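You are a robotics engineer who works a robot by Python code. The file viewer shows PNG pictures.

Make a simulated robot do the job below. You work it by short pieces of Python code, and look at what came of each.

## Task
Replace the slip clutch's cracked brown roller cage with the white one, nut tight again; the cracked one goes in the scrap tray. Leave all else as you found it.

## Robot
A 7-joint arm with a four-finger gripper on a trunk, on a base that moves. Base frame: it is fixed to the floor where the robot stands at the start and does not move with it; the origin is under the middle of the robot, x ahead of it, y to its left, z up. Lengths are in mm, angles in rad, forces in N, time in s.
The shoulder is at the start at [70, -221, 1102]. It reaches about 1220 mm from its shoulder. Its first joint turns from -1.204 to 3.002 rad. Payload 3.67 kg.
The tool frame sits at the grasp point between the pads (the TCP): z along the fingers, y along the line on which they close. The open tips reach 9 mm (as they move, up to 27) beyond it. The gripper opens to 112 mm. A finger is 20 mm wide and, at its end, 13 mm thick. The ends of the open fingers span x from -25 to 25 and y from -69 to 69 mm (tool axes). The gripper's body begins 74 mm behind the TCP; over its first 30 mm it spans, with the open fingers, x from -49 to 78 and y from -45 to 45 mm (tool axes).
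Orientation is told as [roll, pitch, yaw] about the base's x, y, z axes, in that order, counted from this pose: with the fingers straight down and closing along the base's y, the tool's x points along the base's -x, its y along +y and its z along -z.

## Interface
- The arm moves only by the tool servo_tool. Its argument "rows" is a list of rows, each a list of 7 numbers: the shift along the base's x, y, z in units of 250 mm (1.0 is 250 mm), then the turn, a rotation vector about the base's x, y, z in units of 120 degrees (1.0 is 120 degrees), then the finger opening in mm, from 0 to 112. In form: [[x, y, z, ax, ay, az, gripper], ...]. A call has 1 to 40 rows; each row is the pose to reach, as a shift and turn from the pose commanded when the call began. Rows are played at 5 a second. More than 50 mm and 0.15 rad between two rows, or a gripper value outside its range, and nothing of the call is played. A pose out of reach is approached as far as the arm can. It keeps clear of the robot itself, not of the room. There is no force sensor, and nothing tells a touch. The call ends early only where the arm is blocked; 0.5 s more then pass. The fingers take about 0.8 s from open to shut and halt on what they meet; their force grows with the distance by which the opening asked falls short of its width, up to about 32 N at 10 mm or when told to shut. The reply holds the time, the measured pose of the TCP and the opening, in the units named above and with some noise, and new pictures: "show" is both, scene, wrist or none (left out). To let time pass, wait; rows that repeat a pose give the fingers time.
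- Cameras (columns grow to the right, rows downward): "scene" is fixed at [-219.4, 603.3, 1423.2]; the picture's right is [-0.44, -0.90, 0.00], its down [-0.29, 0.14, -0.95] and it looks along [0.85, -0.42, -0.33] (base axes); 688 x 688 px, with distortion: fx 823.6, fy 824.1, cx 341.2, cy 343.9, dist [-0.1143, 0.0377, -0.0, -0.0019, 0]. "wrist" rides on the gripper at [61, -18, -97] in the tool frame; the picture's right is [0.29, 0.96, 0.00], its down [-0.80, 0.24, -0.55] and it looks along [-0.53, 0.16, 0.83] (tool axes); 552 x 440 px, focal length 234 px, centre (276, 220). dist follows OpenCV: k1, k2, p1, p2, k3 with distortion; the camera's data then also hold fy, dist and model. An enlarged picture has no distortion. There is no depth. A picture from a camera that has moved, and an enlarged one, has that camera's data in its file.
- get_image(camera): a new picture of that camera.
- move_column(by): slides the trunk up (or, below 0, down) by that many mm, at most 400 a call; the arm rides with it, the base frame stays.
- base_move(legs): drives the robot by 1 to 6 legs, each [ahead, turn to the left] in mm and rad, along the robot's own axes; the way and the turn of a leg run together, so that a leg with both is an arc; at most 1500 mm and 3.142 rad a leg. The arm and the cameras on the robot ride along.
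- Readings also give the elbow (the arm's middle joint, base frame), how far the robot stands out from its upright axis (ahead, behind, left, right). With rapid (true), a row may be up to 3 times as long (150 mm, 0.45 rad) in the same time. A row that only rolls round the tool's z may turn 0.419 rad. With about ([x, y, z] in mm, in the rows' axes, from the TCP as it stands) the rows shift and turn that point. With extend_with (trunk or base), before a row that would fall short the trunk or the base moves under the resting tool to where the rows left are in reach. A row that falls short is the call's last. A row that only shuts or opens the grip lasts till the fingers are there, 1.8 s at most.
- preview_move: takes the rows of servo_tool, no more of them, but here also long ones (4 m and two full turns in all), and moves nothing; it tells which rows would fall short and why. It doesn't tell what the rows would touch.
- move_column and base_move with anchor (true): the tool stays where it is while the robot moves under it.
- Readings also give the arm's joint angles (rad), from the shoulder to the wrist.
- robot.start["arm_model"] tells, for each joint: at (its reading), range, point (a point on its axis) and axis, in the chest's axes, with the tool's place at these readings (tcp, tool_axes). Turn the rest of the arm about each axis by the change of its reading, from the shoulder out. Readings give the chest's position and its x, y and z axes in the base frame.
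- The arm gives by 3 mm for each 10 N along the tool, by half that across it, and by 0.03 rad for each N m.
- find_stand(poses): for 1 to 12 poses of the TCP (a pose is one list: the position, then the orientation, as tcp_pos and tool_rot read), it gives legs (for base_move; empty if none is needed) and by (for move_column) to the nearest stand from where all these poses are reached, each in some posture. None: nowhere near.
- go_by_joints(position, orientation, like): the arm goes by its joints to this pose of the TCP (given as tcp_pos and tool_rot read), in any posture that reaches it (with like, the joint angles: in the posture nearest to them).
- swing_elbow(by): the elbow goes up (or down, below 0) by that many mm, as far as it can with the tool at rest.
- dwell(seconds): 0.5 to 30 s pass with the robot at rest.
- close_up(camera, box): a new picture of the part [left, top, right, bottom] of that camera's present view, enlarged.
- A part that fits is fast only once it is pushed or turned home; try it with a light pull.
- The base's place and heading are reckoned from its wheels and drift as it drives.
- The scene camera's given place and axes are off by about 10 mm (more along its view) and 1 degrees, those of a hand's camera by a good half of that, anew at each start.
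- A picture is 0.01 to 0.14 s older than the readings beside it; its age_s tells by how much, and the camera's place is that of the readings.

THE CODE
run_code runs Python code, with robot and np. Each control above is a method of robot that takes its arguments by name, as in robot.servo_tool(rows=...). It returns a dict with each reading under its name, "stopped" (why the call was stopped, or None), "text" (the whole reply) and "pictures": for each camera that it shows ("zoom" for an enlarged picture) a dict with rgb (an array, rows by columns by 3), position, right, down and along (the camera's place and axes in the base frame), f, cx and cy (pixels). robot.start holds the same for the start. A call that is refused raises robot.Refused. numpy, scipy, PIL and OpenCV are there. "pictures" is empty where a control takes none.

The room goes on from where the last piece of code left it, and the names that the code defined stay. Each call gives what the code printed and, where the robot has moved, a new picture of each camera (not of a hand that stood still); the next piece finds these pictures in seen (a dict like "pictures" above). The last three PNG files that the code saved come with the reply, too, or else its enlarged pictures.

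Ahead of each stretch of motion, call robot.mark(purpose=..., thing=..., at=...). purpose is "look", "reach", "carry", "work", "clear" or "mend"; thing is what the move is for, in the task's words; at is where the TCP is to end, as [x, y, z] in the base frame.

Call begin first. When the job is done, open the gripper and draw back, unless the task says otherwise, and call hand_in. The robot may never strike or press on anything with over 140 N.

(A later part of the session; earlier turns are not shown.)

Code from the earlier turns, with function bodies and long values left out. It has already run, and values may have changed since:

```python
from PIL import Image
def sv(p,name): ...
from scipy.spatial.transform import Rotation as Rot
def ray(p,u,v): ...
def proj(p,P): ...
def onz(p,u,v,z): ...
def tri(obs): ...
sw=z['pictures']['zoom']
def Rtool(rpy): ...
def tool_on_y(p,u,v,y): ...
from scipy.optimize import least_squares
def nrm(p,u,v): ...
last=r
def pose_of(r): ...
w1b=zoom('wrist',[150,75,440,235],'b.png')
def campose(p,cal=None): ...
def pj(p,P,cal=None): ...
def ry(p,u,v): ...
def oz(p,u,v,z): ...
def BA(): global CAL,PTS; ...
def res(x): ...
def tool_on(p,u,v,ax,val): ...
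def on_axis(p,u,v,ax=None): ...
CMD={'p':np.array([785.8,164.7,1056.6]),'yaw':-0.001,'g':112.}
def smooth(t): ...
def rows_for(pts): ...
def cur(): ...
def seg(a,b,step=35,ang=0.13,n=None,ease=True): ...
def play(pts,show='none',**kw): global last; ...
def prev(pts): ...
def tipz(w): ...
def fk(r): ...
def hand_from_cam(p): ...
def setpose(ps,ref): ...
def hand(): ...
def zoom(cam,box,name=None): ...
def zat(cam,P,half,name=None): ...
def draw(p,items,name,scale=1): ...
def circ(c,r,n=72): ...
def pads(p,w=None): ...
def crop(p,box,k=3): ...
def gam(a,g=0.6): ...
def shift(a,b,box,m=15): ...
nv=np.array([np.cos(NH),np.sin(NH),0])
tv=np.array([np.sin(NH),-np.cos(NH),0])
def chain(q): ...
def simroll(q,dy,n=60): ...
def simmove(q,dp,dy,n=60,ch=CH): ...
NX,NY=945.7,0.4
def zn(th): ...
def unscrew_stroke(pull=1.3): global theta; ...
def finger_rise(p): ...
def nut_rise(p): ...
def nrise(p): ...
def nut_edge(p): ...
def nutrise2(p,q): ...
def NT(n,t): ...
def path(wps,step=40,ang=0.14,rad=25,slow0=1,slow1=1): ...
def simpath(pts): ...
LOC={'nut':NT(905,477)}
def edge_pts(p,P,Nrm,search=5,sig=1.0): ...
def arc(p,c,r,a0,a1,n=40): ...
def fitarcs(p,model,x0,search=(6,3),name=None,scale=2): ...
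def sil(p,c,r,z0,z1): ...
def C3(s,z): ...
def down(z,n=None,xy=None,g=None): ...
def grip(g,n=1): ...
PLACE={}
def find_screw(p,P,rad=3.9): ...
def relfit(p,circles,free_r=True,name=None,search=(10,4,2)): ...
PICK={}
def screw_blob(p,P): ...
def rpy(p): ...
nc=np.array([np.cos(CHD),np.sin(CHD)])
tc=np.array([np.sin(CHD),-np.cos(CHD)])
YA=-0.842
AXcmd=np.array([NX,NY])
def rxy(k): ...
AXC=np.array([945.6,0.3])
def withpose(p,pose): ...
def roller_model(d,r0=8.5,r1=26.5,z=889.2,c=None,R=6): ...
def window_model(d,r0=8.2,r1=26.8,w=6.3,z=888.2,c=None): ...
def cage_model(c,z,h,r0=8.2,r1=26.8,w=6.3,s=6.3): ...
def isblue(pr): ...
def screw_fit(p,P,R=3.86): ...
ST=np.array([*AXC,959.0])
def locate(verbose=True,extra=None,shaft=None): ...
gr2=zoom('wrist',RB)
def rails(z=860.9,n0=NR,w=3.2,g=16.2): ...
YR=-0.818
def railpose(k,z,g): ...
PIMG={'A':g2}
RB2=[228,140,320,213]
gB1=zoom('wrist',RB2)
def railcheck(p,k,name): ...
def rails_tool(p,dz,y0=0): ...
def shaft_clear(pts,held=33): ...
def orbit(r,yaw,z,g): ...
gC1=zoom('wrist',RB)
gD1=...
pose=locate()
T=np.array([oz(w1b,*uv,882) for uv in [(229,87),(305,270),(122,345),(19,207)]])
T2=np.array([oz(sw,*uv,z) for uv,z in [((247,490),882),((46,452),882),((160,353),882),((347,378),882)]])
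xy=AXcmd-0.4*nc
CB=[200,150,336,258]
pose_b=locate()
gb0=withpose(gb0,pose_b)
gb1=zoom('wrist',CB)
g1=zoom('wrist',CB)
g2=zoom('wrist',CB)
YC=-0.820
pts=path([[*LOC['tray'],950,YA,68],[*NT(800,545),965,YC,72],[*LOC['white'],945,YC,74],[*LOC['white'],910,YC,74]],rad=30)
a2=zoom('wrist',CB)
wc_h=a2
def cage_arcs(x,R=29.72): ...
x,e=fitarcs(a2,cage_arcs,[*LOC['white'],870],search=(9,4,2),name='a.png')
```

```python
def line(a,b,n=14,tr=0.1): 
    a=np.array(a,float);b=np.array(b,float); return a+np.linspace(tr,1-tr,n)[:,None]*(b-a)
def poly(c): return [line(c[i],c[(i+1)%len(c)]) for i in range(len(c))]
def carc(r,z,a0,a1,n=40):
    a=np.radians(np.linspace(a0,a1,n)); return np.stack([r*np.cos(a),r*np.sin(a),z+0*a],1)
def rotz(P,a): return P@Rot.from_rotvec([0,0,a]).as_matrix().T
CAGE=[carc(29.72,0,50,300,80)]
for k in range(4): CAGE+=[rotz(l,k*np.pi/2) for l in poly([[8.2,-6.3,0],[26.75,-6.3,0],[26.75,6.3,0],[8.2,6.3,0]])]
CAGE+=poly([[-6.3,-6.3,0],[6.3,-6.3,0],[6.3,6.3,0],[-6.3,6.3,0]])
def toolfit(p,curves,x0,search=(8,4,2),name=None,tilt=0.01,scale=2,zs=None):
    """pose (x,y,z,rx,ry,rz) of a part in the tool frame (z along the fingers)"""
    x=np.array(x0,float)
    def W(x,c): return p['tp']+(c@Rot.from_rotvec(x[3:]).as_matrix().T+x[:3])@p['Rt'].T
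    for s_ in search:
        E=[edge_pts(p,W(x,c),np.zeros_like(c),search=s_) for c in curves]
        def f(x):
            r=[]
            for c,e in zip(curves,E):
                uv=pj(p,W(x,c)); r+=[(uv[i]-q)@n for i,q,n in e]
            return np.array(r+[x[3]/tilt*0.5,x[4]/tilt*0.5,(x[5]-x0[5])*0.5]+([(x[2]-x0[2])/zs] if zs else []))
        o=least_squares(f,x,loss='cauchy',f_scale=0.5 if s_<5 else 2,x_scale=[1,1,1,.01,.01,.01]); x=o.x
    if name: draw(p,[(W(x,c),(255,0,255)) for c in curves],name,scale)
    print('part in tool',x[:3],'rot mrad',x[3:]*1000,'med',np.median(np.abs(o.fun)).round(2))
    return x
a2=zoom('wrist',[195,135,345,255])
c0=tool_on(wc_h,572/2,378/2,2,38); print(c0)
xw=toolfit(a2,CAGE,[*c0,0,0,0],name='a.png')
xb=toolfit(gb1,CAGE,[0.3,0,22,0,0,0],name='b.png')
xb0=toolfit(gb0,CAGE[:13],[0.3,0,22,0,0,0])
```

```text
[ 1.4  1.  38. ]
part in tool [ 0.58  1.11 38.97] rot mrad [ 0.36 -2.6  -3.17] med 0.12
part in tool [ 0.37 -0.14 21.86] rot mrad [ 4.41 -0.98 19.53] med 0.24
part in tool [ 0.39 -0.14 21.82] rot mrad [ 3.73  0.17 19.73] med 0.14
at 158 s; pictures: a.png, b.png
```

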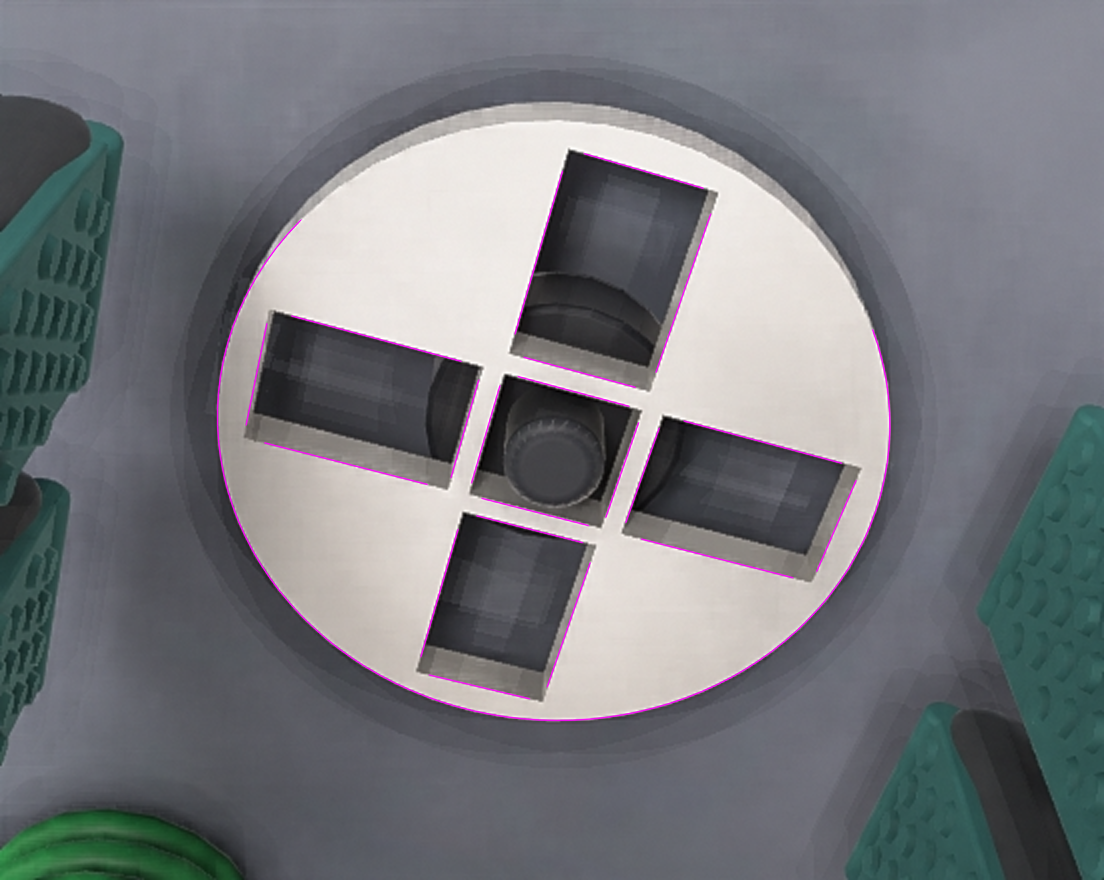

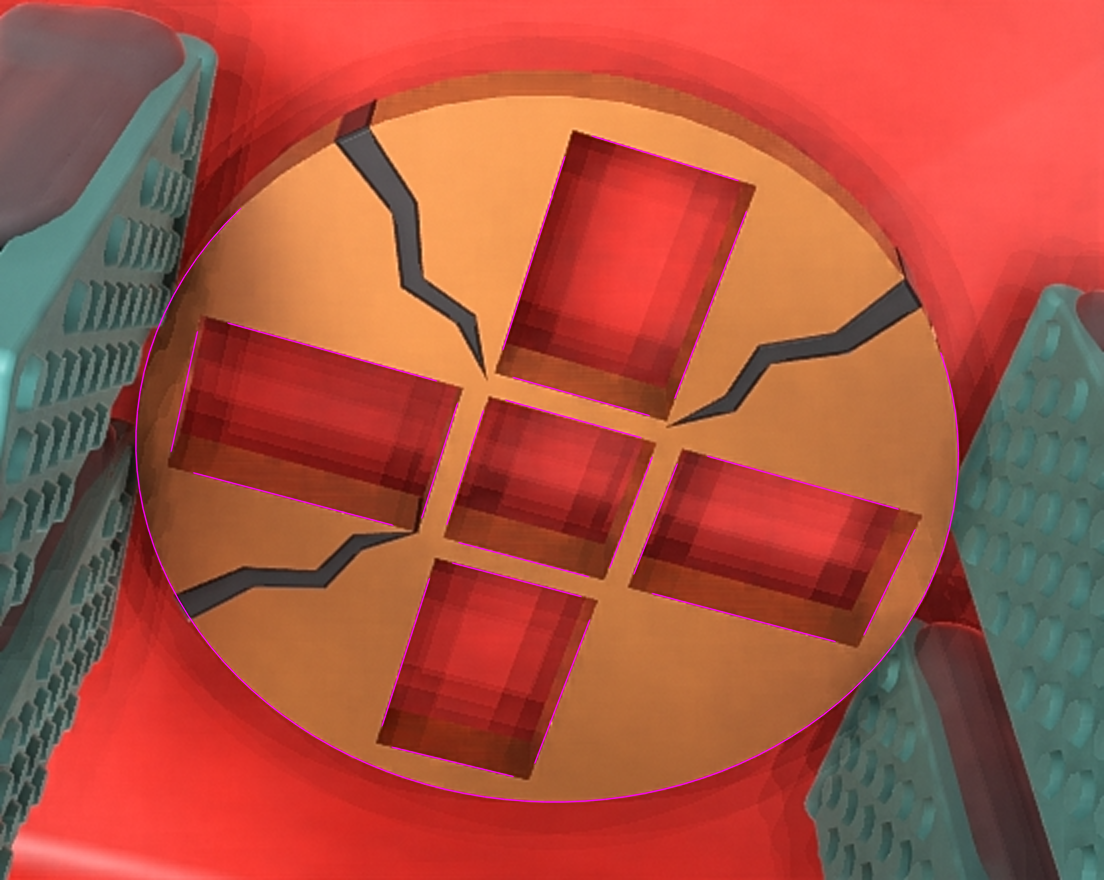

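```python
def tool_shift(dx,dy,yaw=None):
    R=Rtool([0,0,CMD['yaw'] if yaw is None else yaw]); return (R@np.array([dx,dy,0]))[:2]
xy=CMD['p'][:2]+tool_shift(0.25,1.2)
play(down(890.5,xy=xy,g=67)+[[*xy,890.5,YC,50]]); PICK['white']=cur()
gw_0=zoom('wrist',CB); xw0=toolfit(gw_0,CAGE,[0.3,0,19.5,0,0,0])
if 56<last['grip_width']<61:
    robot.mark(purpose='carry',thing='white cage',at=[NX,NY,909])
    pts=path([[*xy,935,YC,50],[*(AXcmd+35*nc),1012,YA,50],[NX-0.3,NY,1010,YA,50],[NX-0.3,NY,992,YA,50]],rad=22,slow0=1.3)
    print(np.array([[p[:2]@nv[:2],p[:2]@tv[:2],p[2],p[4]] for p in pts]))
    play(pts)
    gw_1=zoom('wrist',CB); xw1=toolfit(gw_1,CAGE,xw0,name='a.png'); pose=locate()
    print('shaft top in tool',pose[1].T@(ST-pose[0]))
b1=zat('scene',[NX,NY,945],45,'b.png')
```

```text
t 159.0 cmd [1114.71   89.6   890.5    -0.82   50.  ] tcp [1116.9, 88.3, 890.5] err [ 2.19 -1.3   0.  ] rot [-0.001, 0.005, -0.819] grip 58.4 j [2.218, 0.04, 0.703, 1.635, -0.754, -0.89, 1.799]
part in tool [ 0.46 -0.16 19.51] rot mrad [ 8.2  -3.94  2.  ] med 0.19
[[ 883.59  685.47  895.5    50.  ]
 [ 883.59  685.47  905.8    50.  ]
 [ 883.07  685.3   921.36   50.  ]
 [ 873.19  682.16  939.01   50.  ]
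 [ 851.34  675.2   951.56   50.  ]
 [ 824.37  666.61  965.41   50.  ]
 [ 793.03  656.64  981.5    50.  ]
 [ 763.58  647.26  996.62   50.  ]
 [ 738.6   640.   1008.15   50.  ]
 [ 716.53  637.46 1011.03   50.  ]
 [ 700.66  637.21 1006.97   50.  ]
 [ 698.42  637.18  996.86   50.  ]
 [ 698.42  637.18  992.     50.  ]]
t 162.3 cmd [945.4    0.4  992.    -0.84  50.  ] tcp [944.3, 1.1, 991.5] err [-1.1  0.7 -0.5] rot [0.003, 0.001, -0.845] grip 58.4 j [2.559, 0.239, 0.714, 2.115, -0.754, -0.84, 1.95]
part in tool [ 0.41 -0.13 19.56] rot mrad [7.63 1.56 1.61] med 0.26
   screwL [9.17 1.81] 72 0.03
   screwF [6.9  1.06] 67 0.04
located [943.74   0.22 991.32] minus cmd [-1.66 -0.18 -0.68] rpy [   3.8    -0.48 -843.63] n 2 res 0.16
shaft top in tool [-1.16  1.32 32.33]
at 162 s; pictures: scene, wrist, a.png, b.png
```

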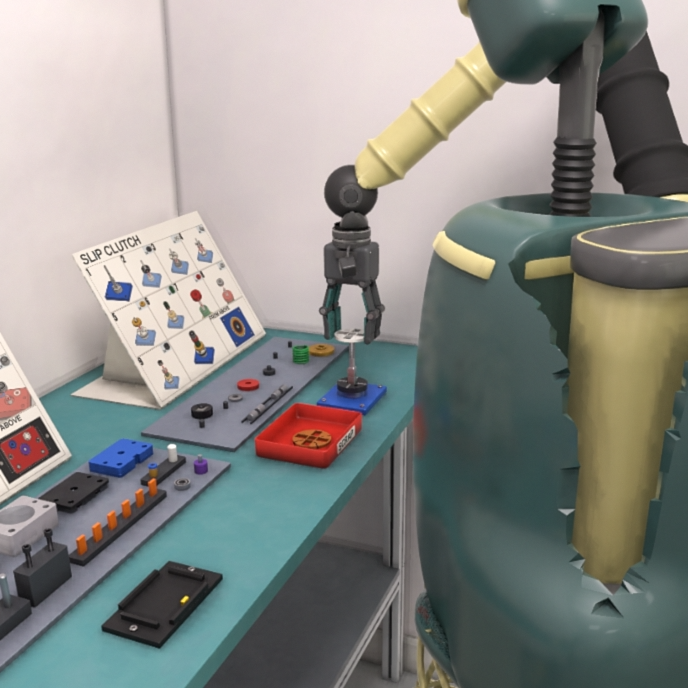

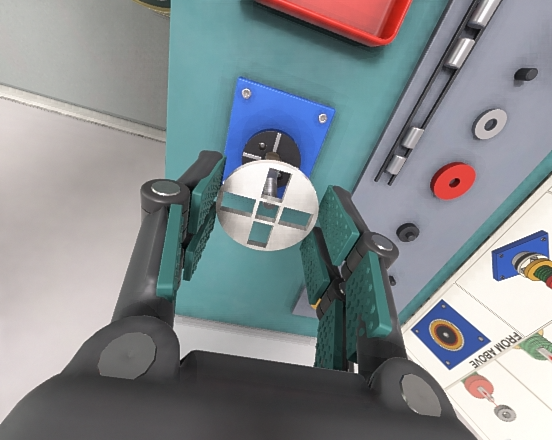

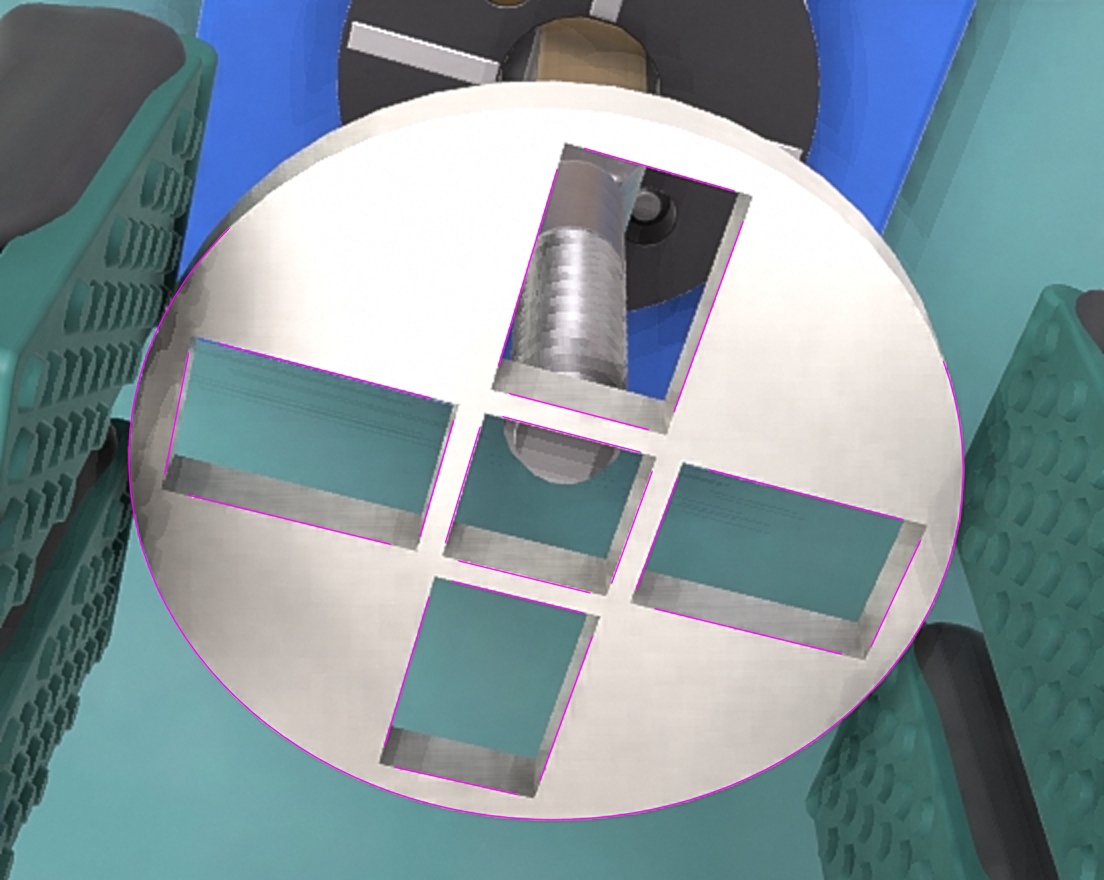

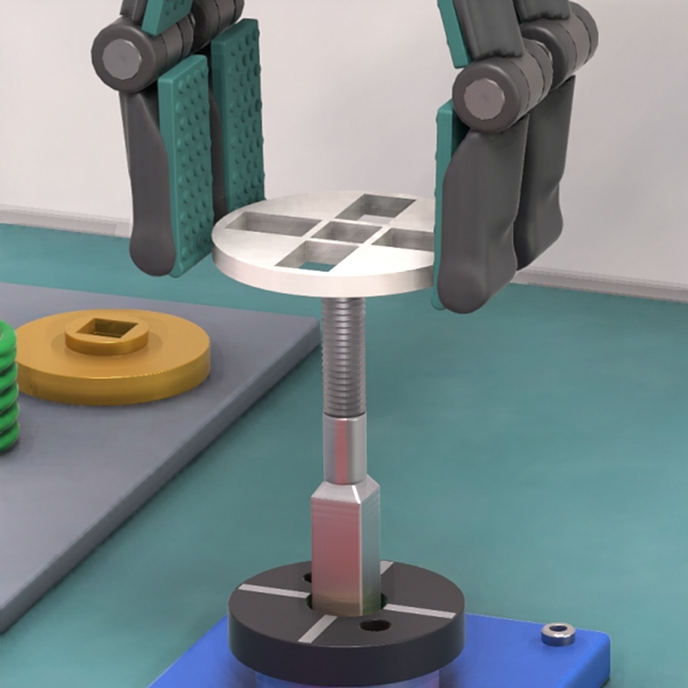

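```python
xy=CMD['p'][:2]+tool_shift(-1.5,1.45)
play(path([[*xy,987,YA,50],[*xy,940,YA,50]],rad=2,slow0=2,slow1=1.5))
gw_2=zoom('wrist',CB); xw2=toolfit(gw_2,CAGE[:13],xw1,name='a.png'); pose=locate()
print('axis in tool',pose[1].T@(np.array([*AXC,912])-pose[0]))
b1=zat('scene',[NX,NY,915],35,'b.png')
```

```text
t 163.9 cmd [947.48   0.25 940.    -0.84  50.  ] tcp [948.5, 0.2, 936.9] err [ 1.02 -0.05 -3.1 ] rot [0.002, 0.001, -0.845] grip 58.4 j [2.499, 0.187, 0.661, 2.128, -0.805, -0.737, 1.979]
part in tool [ 0.42 -0.16 19.54] rot mrad [7.04 1.88 2.12] med 0.17
   screwL [-6.36 -4.52] 72 0.02
   screwF [-7.36 -4.73] 72 0.06
located [947.47   0.46 939.12] minus cmd [-0.01  0.21 -0.88] rpy [   3.04    1.41 -844.44] n 2 res 0.05
axis in tool [ 1.09 -1.59 27.12]
at 164 s; pictures: scene, wrist, a.png, b.png
```

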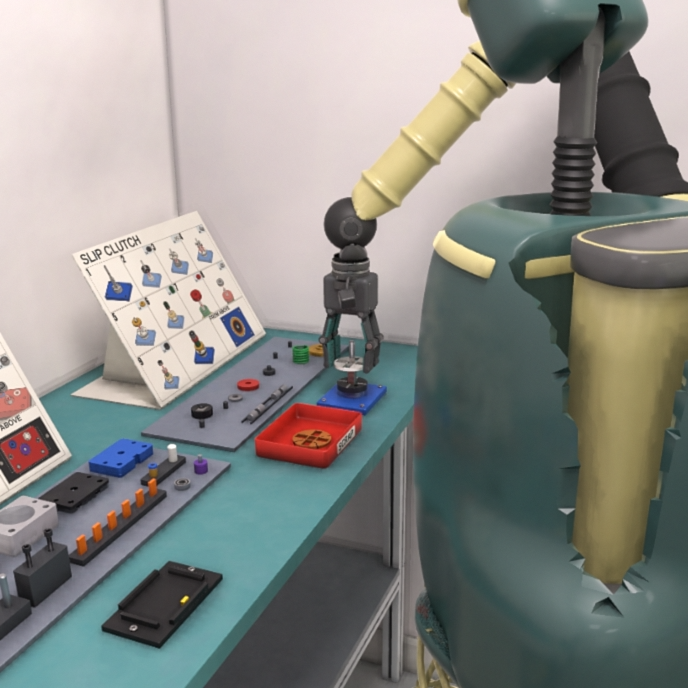

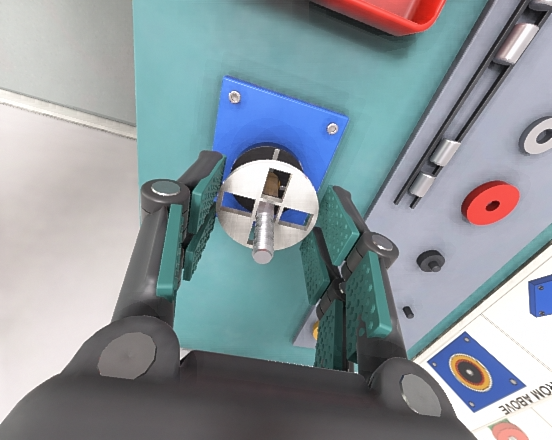

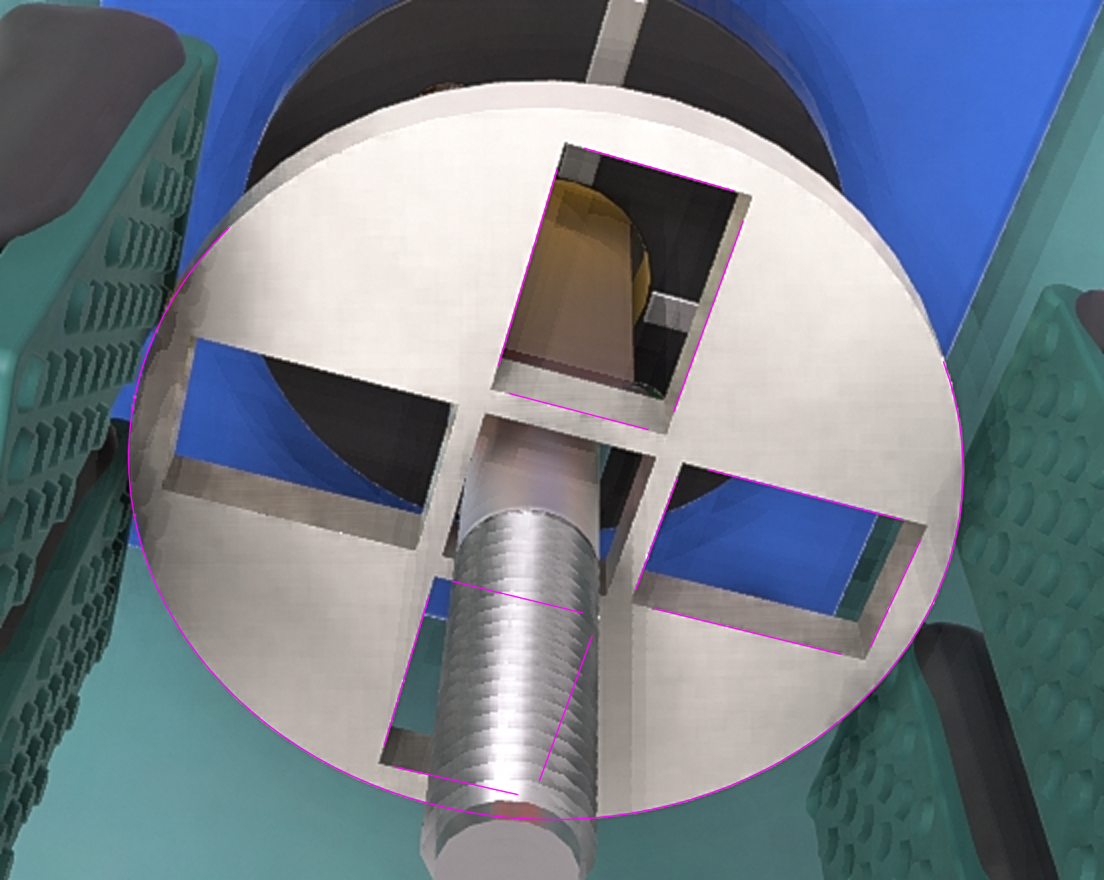

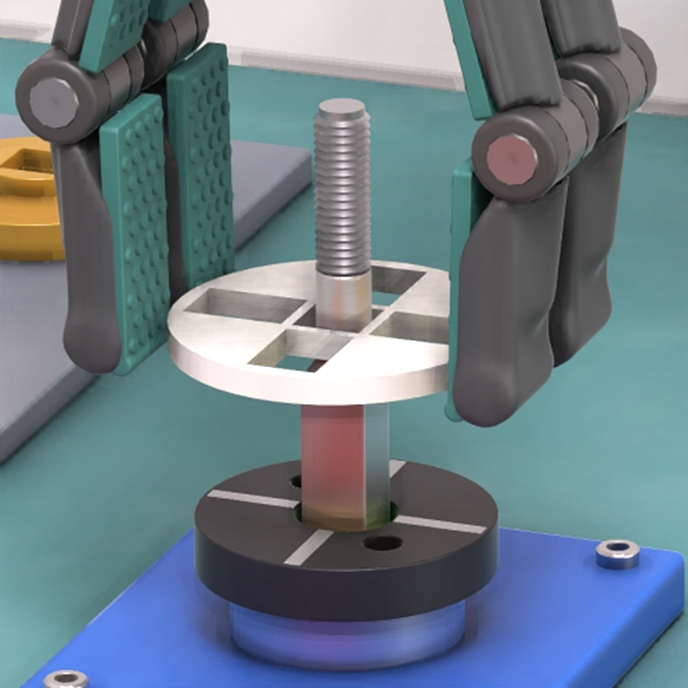

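```python
xy=CMD['p'][:2]+tool_shift(0.55,-1.25)
play([[*xy,938.5,YA+0.003,50],[*xy,936,YA+0.003,50],[*xy,933.5,YA+0.003,50],[*xy,930,YA+0.003,50]])
gw_3=zoom('wrist',CB); xw3=toolfit(gw_3,CAGE[:9],xw2); pose=locate()
at=pose[1].T@(np.array([*AXC,905])-pose[0]); print('axis in tool',at)
if abs(pose[0][2]-929.2)<1.2 and abs(xw3[2]-19.55)<0.4:
    play(down(908.0))
    gw_4=zoom('wrist',CB); xw4=toolfit(gw_4,CAGE[:9],xw3,name='a.png'); pose=locate()
    print('cage top z',(pose[0]+pose[1]@xw4[:3]))
b1=zat('scene',[NX,NY,900],35,'b.png')
```

```text
t 165.1 cmd [946.18  -0.18 930.    -0.84  50.  ] tcp [946.6, 0.3, 929.1] err [ 0.42  0.48 -0.9 ] rot [0.002, 0.001, -0.842] grip 58.4 j [2.492, 0.176, 0.651, 2.133, -0.812, -0.716, 1.984]
part in tool [ 0.41 -0.14 19.55] rot mrad [7.28 1.91 1.97] med 0.16
   screwL [ 0.67 -2.27] 72 0.04
   screwF [-1.65 -2.7 ] 70 0.06
located [946.52  -0.06 929.54] minus cmd [ 0.34  0.11 -0.46] rpy [   2.88    1.59 -842.96] n 2 res 0.08
axis in tool [ 0.85 -0.51 24.54]
t 166.1 cmd [946.18  -0.18 908.    -0.84  50.  ] tcp [946.9, 1.2, 907.5] err [ 0.72  1.38 -0.5 ] rot [0.004, 0.001, -0.842] grip 58.4 j [2.466, 0.155, 0.634, 2.136, -0.841, -0.675, 2.007]
part in tool [ 0.44 -0.15 19.51] rot mrad [7.38 1.44 2.23] med 0.13
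   screwL [-0.91 -9.73] 70 -0.02
   screwF [ 2.36 -7.18] 67 -0.0
   screw4 [ 1.54 -9.  ] 54 0.07
located [946.41  -0.19 908.39] minus cmd [ 0.22 -0.02  0.39] rpy [   5.97    1.85 -842.49] n 3 res 0.59
cage top z [946.07   0.14 888.88]
at 166 s; pictures: scene, wrist, a.png, b.png
```

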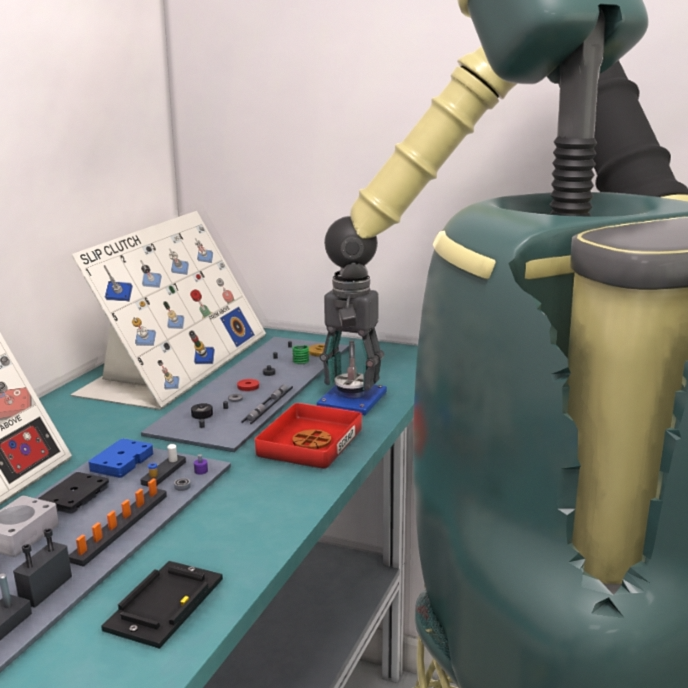

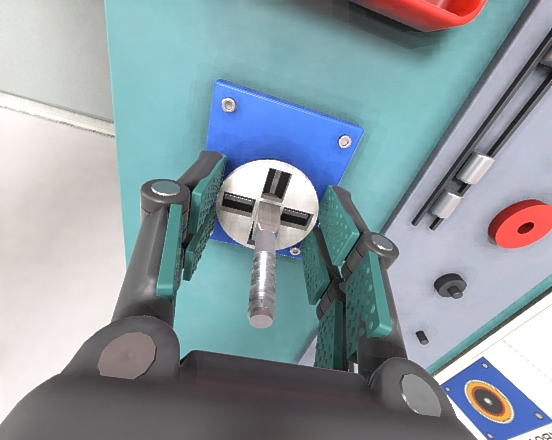

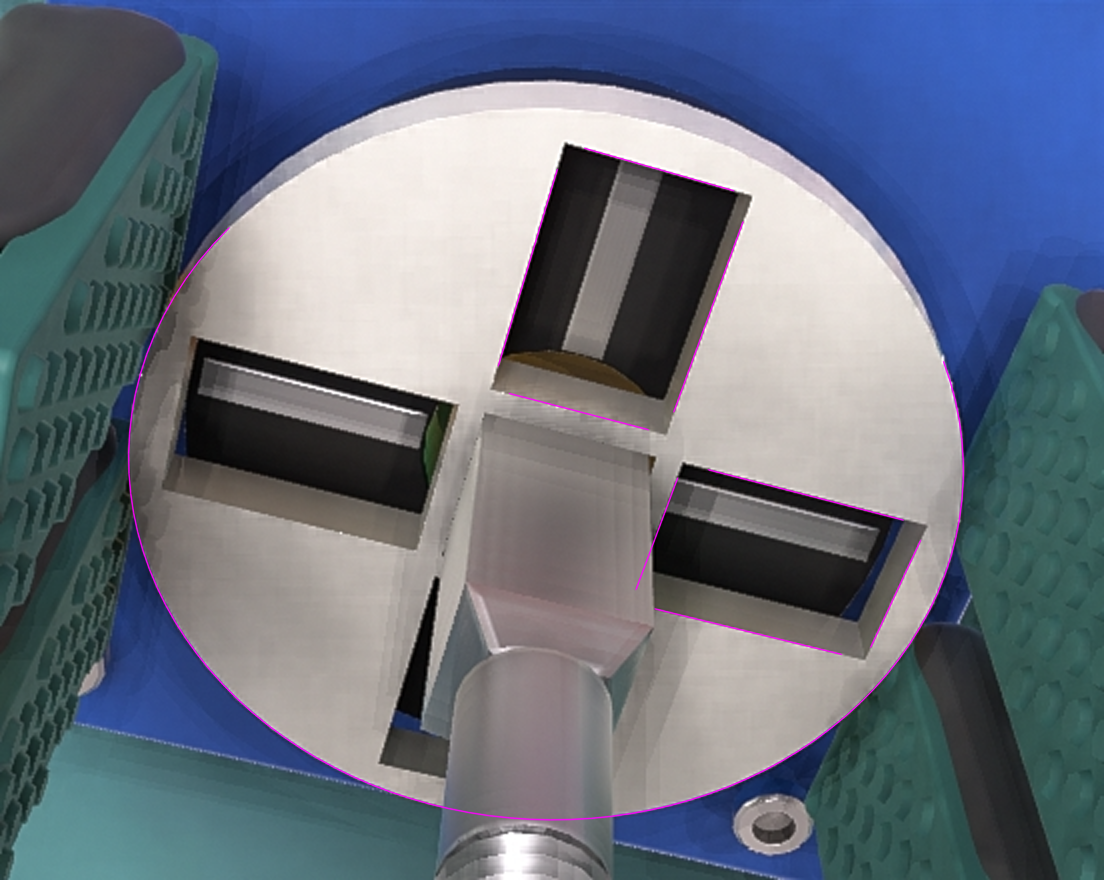

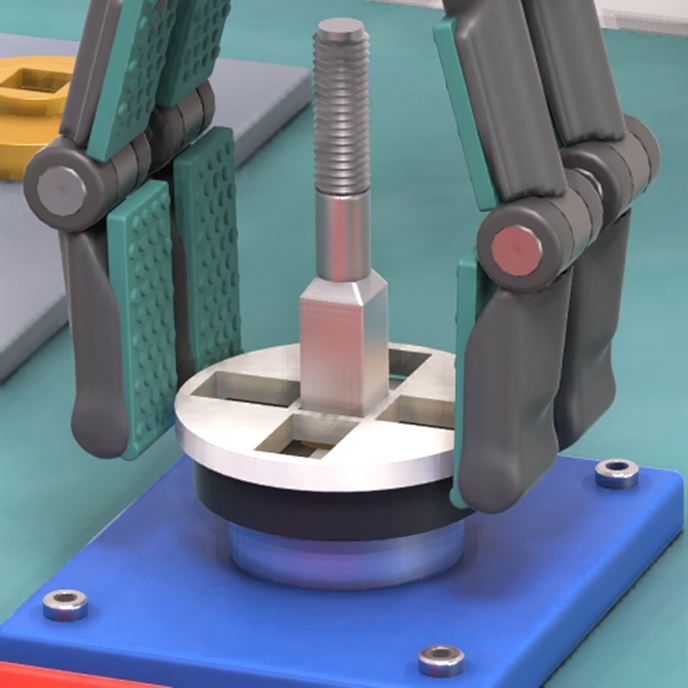

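```python
xy=CMD['p'][:2]+[-0.35,0.1]
robot.mark(purpose='work',thing='white cage',at=[*xy,906.5])
play([[*xy,906.4,CMD['yaw'],50]])
b1=zat('scene',[NX,NY,900],35)
print(fitarcs(b1,lambda x:[(C3(x[0],x[1]),29.7,-60,60)],[0.7,883.2],search=(4,2)))
robot.mark(purpose='clear',thing='white cage',at=[*xy,1000])
play(grip(70))
pose=locate(); gw_5=withpose(zoom('wrist',CB),pose); xw5=toolfit(gw_5,CAGE[:9],xw4+[0,0,-0.8,0,0,0],name='a.png')
WC=pose[0]+pose[1]@xw5[:3]; WH=rpy(gw_5)[2]-xw5[5]+np.pi/2; print('white cage',WC,WH)
b1=zat('scene',[NX,NY,900],35,'b.png')
print(fitarcs(b1,lambda x:[(C3(x[0],x[1]),29.7,-60,60)],[0.7,883.2],search=(4,2)))
```

```text
t 166.3 cmd [945.83  -0.08 906.4   -0.84  50.  ] tcp [946.8, 1.2, 907.4] err [0.97 1.28 1.  ] rot [0.005, -0.002, -0.842] grip 58.4 j [2.468, 0.154, 0.632, 2.138, -0.843, -0.672, 2.011]
(array([  0.28, 883.61]), 0.07565813688117842)
t 166.9 cmd [945.83  -0.08 906.4   -0.84  70.  ] tcp [945.8, 1.0, 905.1] err [-0.03  1.08 -1.3 ] rot [-0.002, -0.004, -0.837] grip 69.9 j [2.464, 0.148, 0.632, 2.136, -0.843, -0.675, 2.004]
   screwL [-10.3   -5.44] 70 0.0
   screwF [-10.76  -4.37] 72 0.02
   screwR [-6.89 -3.99] 67 0.1
   screw4 [-6.62 -5.2 ] 66 0.12
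located [945.77   0.49 905.17] minus cmd [-0.06  0.56 -1.23] rpy [   0.18   -3.11 -835.08] n 4 res 0.6
part in tool [ 2.97 -0.11 16.12] rot mrad [27.78 18.27  1.01] med 0.38
white cage [943.73   2.58 889.04] 0.7347117615002315
(array([  0.43, 883.42]), 0.0575286497958271)
at 167 s; pictures: scene, wrist, a.png, b.png
```

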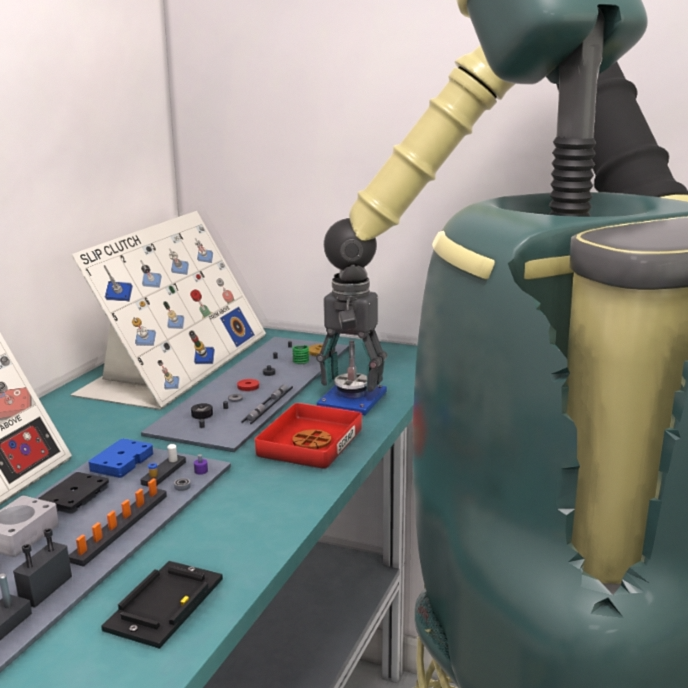

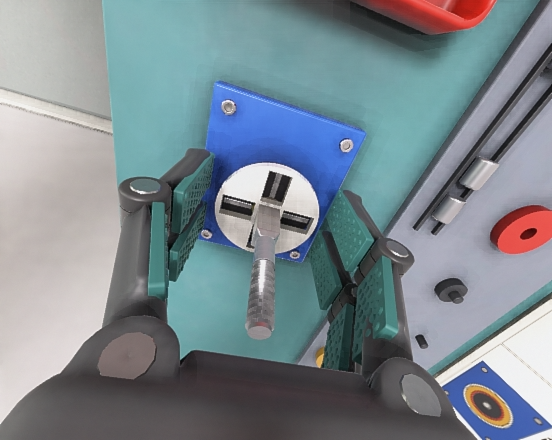

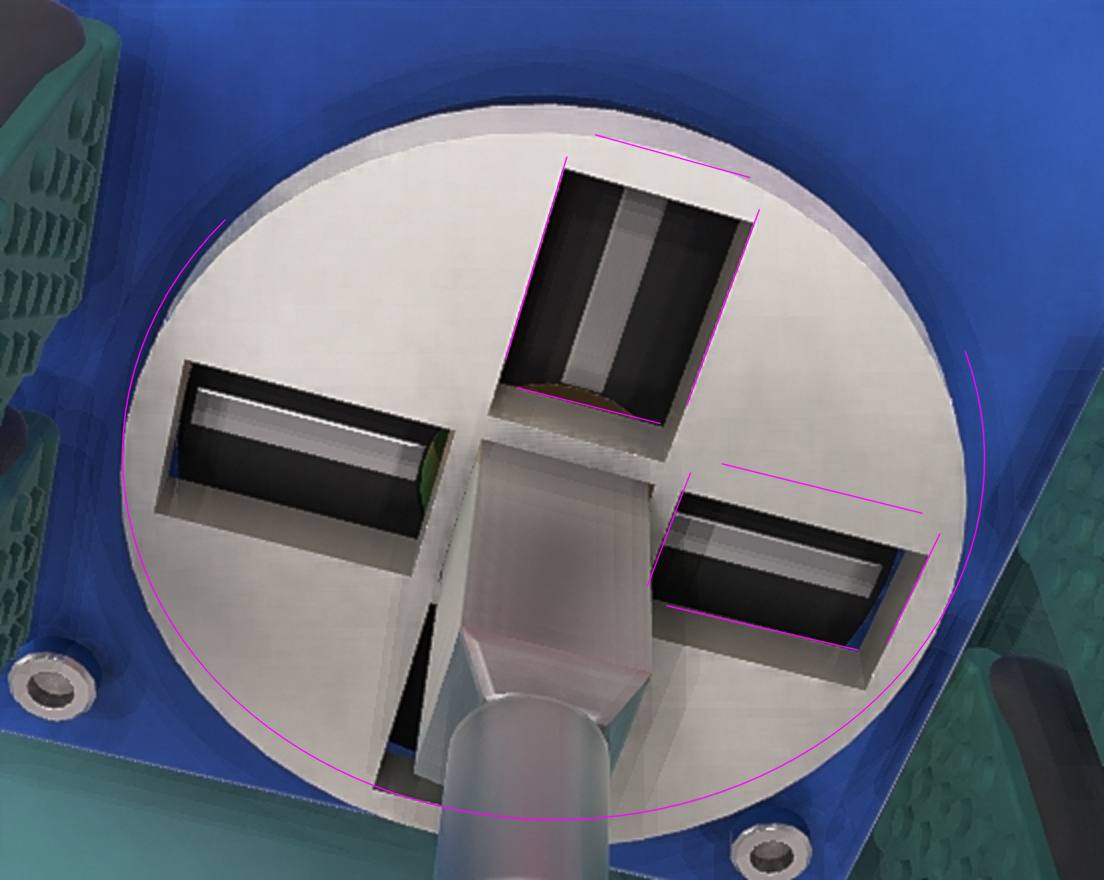

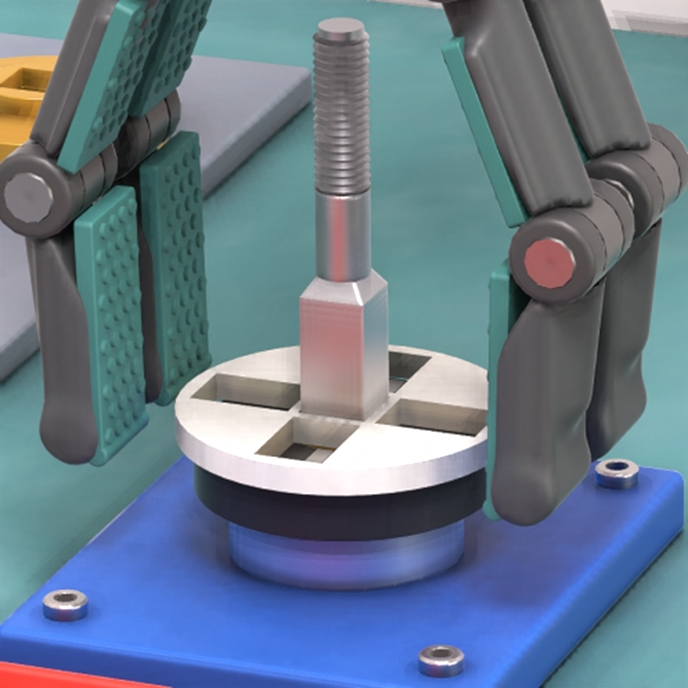

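```python
xw5=toolfit(gw_5,CAGE[:13],[0,0,16.9,0,0,0],name='c.png')
WC=pose[0]+pose[1]@xw5[:3]; WH=rpy(gw_5)[2]-xw5[5]+np.pi/2; print('white cage',WC,WH)
def yarc(x,r,a0,a1,n=24):
    a=np.radians(np.linspace(a0,a1,n)); return np.stack([x+0*a,r*np.sin(a),r*np.cos(a)],1)   # 0 deg = lowest point
ROL=[yarc(8.92,5.6,-40,70),yarc(-8.55,5.85,125,215),line([-8,5.95,-0.78],[8,5.95,-0.78],20),line([-8,-5.95,0.78],[8,-5.95,0.78],20)]
def rolfit(p,x0,fixy=None,fixz=None,name=None,left=False,search=(7,3,2)):
    curves=ROL if left else ROL[:3]
    x=np.array([*x0,0.])
    def W(x,c): return p['tp']+(rotz(c,x[3])+x[:3])@p['Rt'].T
    for s_ in search:
        E=[edge_pts(p,W(x,c),np.zeros_like(c),search=s_) for c in curves]
        def f(x):
            r=[]
            for c,e in zip(curves,E):
                uv=pj(p,W(x,c)); r+=[(uv[i]-q)@n for i,q,n in e]
            r+=[x[3]/(0.03 if fixy is None else 0.003)]
            if fixy is not None: r+=[(x[1]-fixy)/0.02]*6
            if fixz is not None: r+=[(x[2]-fixz)/0.05]*6
            return np.array(r)
        o=least_squares(f,x,loss='soft_l1',f_scale=0.5 if s_<5 else 2,x_scale=[1,1,1,.05]); x=o.x
    if name: draw(p,[(W(x,c),(255,0,255)) for c in curves],name,2)
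    print('roller in tool',x[:3],'rot',round(x[3],3),'med',np.median(np.abs(o.fun)).round(2))
    return x
for nm,p,x0 in [('A',gr2,[-16.9,0,26.1]),('C',gC1,[-16.6,0,26.35]),('B',gB1,[17.2,0,26.4]),('D',gD1,[16.65,0,26.35])]:
    print(nm,x0); rolfit(p,x0,fixz=x0[2],name='a.png' if nm=='A' else 'b.png'); rolfit(p,x0)
for k,x0 in [('A',-17),('B',17),('C',-17),('D',17)]: print('placed',k); rolfit(PIMG[k],[x0,0,25.6],left=True,search=(12,5,2))
```

```text
part in tool [-0.22 -0.1  16.93] rot mrad [-0.17  4.04  7.2 ] med 0.11
white cage [945.88   0.22 888.24] 0.7285238450855975
A [-16.9, 0, 26.1]
roller in tool [-17.04  -0.47  26.1 ] rot 0.001 med 0.35
roller in tool [-17.93  -0.22  27.36] rot 0.0 med 0.27
C [-16.6, 0, 26.35]
roller in tool [-16.78  -0.42  26.35] rot -0.002 med 0.33
roller in tool [-17.45  -0.23  27.27] rot -0.001 med 0.24
B [17.2, 0, 26.4]
roller in tool [17.15 -0.28 26.4 ] rot -0.0 med 0.27
roller in tool [17.2  -0.31 26.27] rot -0.0 med 0.21
D [16.65, 0, 26.35]
roller in tool [16.75 -0.42 26.35] rot -0.0 med 0.23
roller in tool [16.75 -0.42 26.34] rot -0.0 med 0.25
placed A
roller in tool [-18.14  -0.33  26.18] rot -0.0 med 0.13
placed B
roller in tool [16.95 -0.03 25.79] rot 0.002 med 0.28
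placed C
roller in tool [-17.63   0.21  25.08] rot -0.004 med 0.11
placed D
roller in tool [16.62  0.11 25.81] rot -0.004 med 0.38
at 167 s; pictures: c.png, a.png, b.png
```

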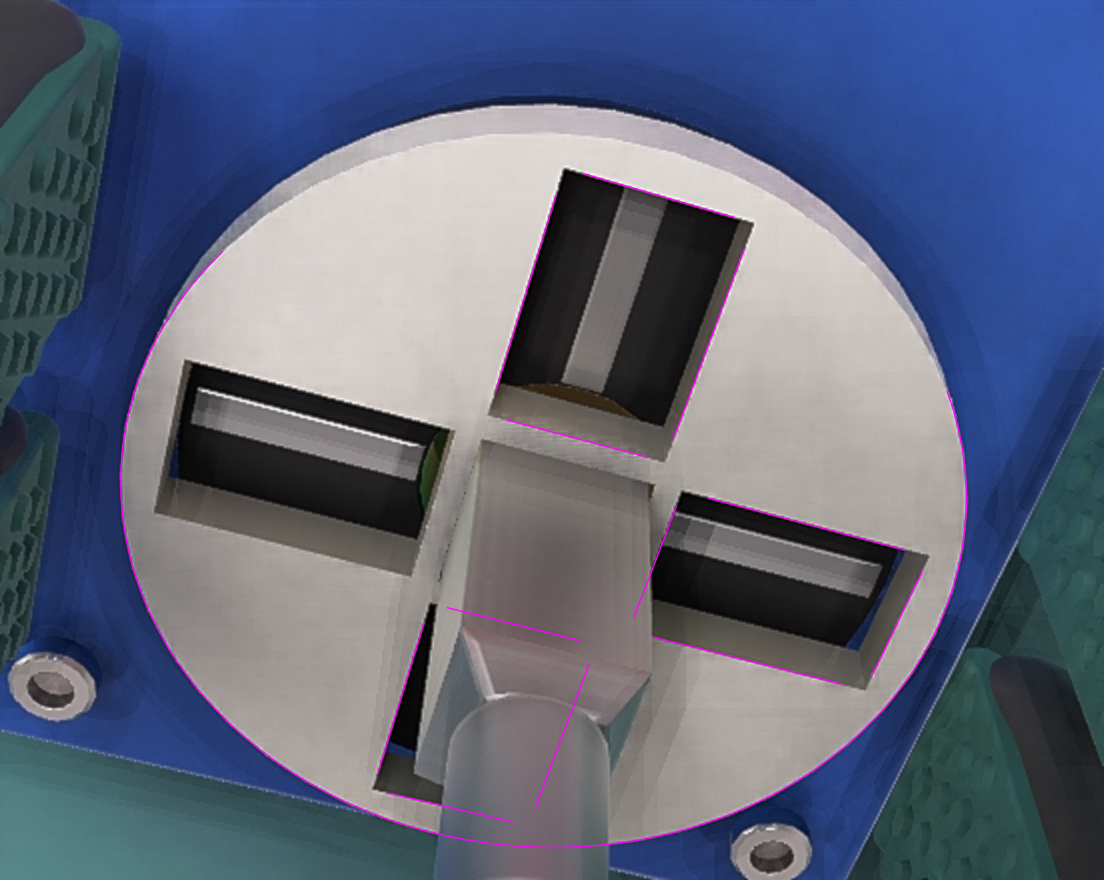

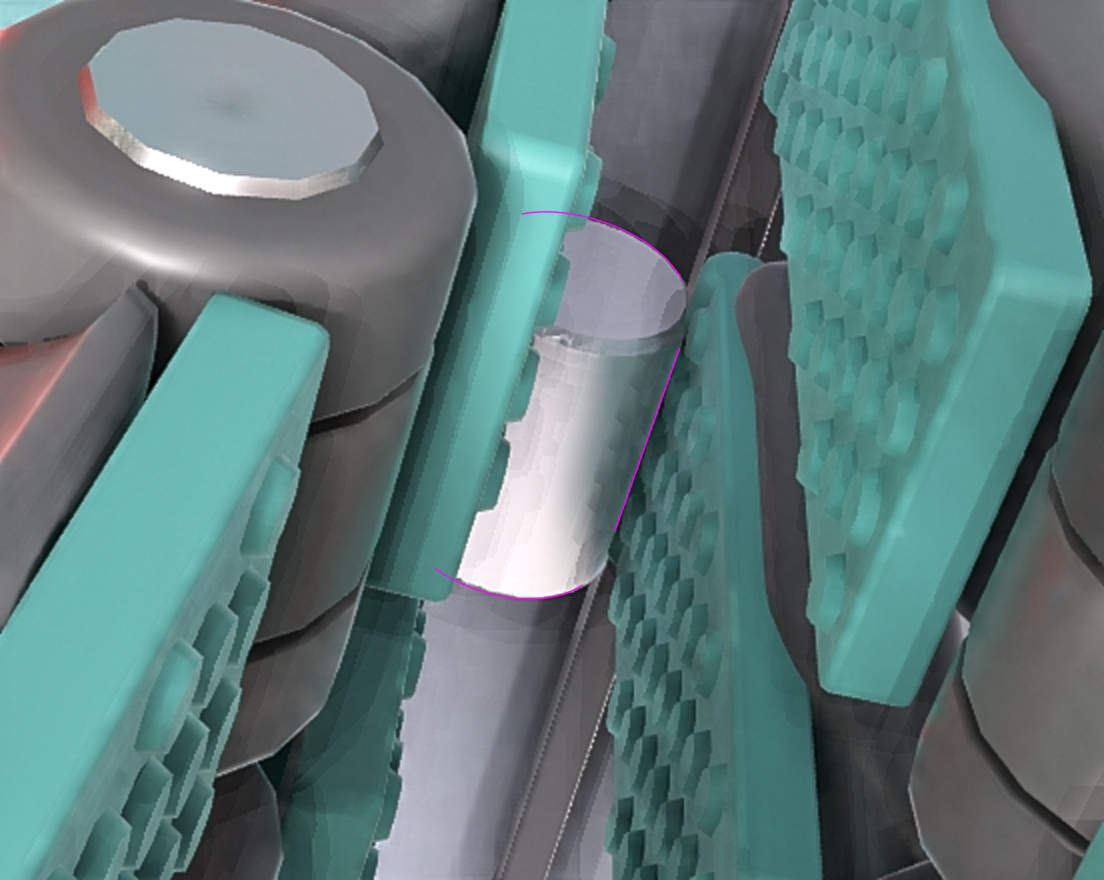

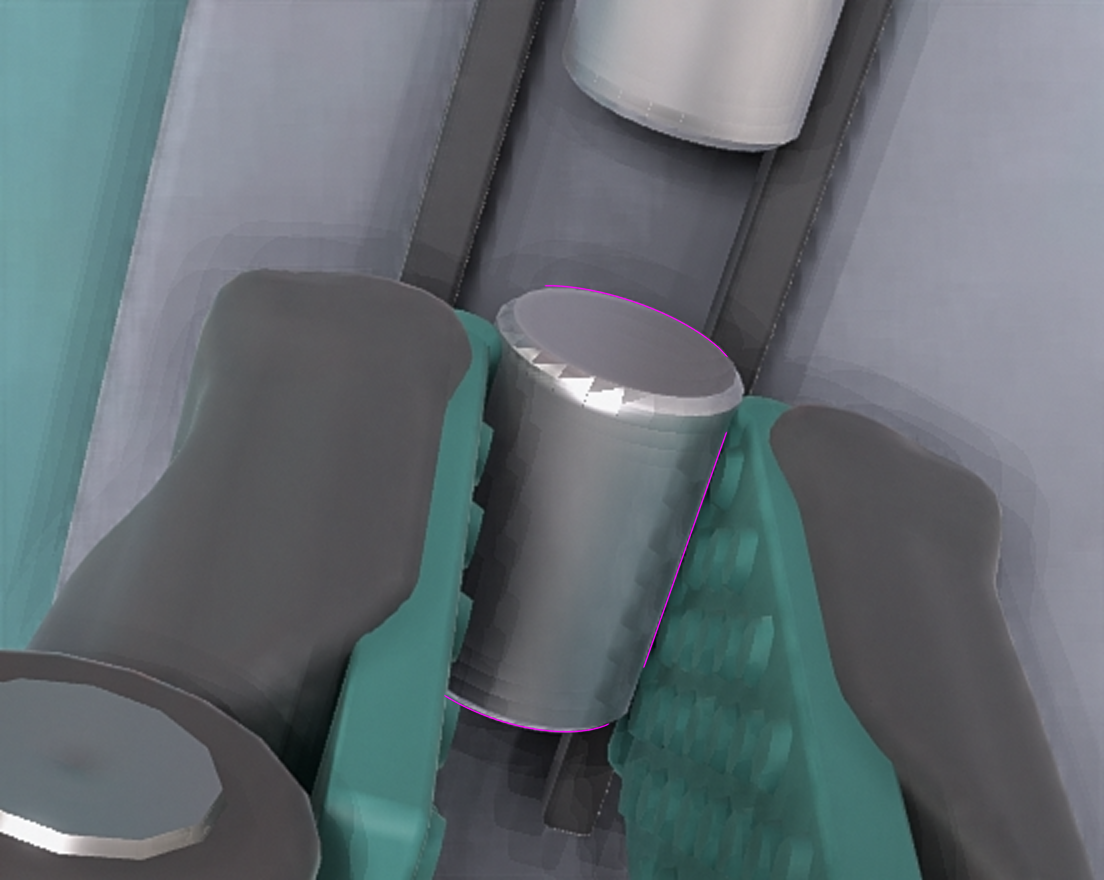

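```python
robot.mark(purpose='reach',thing='roller 1',at=list(PLACE['A'][:3]))
pa=PLACE['A']; p0=CMD['p'][:2].copy()
pts=path([[*p0,938,YA,70],[*(p0-60*tc),945,YA,60],[*pa[:2],935,YR,22],[*pa[:2],899,YR,22]],rad=22)
print(np.array([[p[:2]@nv[:2],p[:2]@tv[:2],p[2],p[4]] for p in pts]))
play(pts)
h=zoom('wrist',[215,185,307,258]); x=rolfit(h,[-18,-0.3,37.5],left=True,search=(14,6,2),name='a.png')
```

```text
[[698.42 637.82 912.06  70.  ]
 [698.42 637.81 923.98  70.  ]
 [698.52 627.73 937.71  68.32]
 [698.76 603.75 941.97  64.32]
 [706.02 574.52 944.1   58.23]
 [732.3  549.38 942.23  49.49]
 [759.99 525.72 939.93  40.74]
 [783.78 505.39 937.96  33.23]
 [803.51 488.53 936.3   27.  ]
 [817.37 476.69 928.19  22.62]
 [819.34 475.   913.43  22.  ]
 [819.34 475.   903.54  22.  ]
 [819.34 475.   899.    22.  ]]
t 169.8 cmd [925.34 201.7  899.    -0.82  22.  ] tcp [925.7, 202.8, 899.6] err [0.36 1.1  0.6 ] rot [-0.002, -0.005, -0.816] grip 22.3 j [2.396, -0.152, 0.833, 1.904, -0.702, -0.733, 2.122]
roller in tool [-18.08  -0.63  36.33] rot 0.002 med 0.09
at 170 s; pictures: scene, wrist, a.png
```

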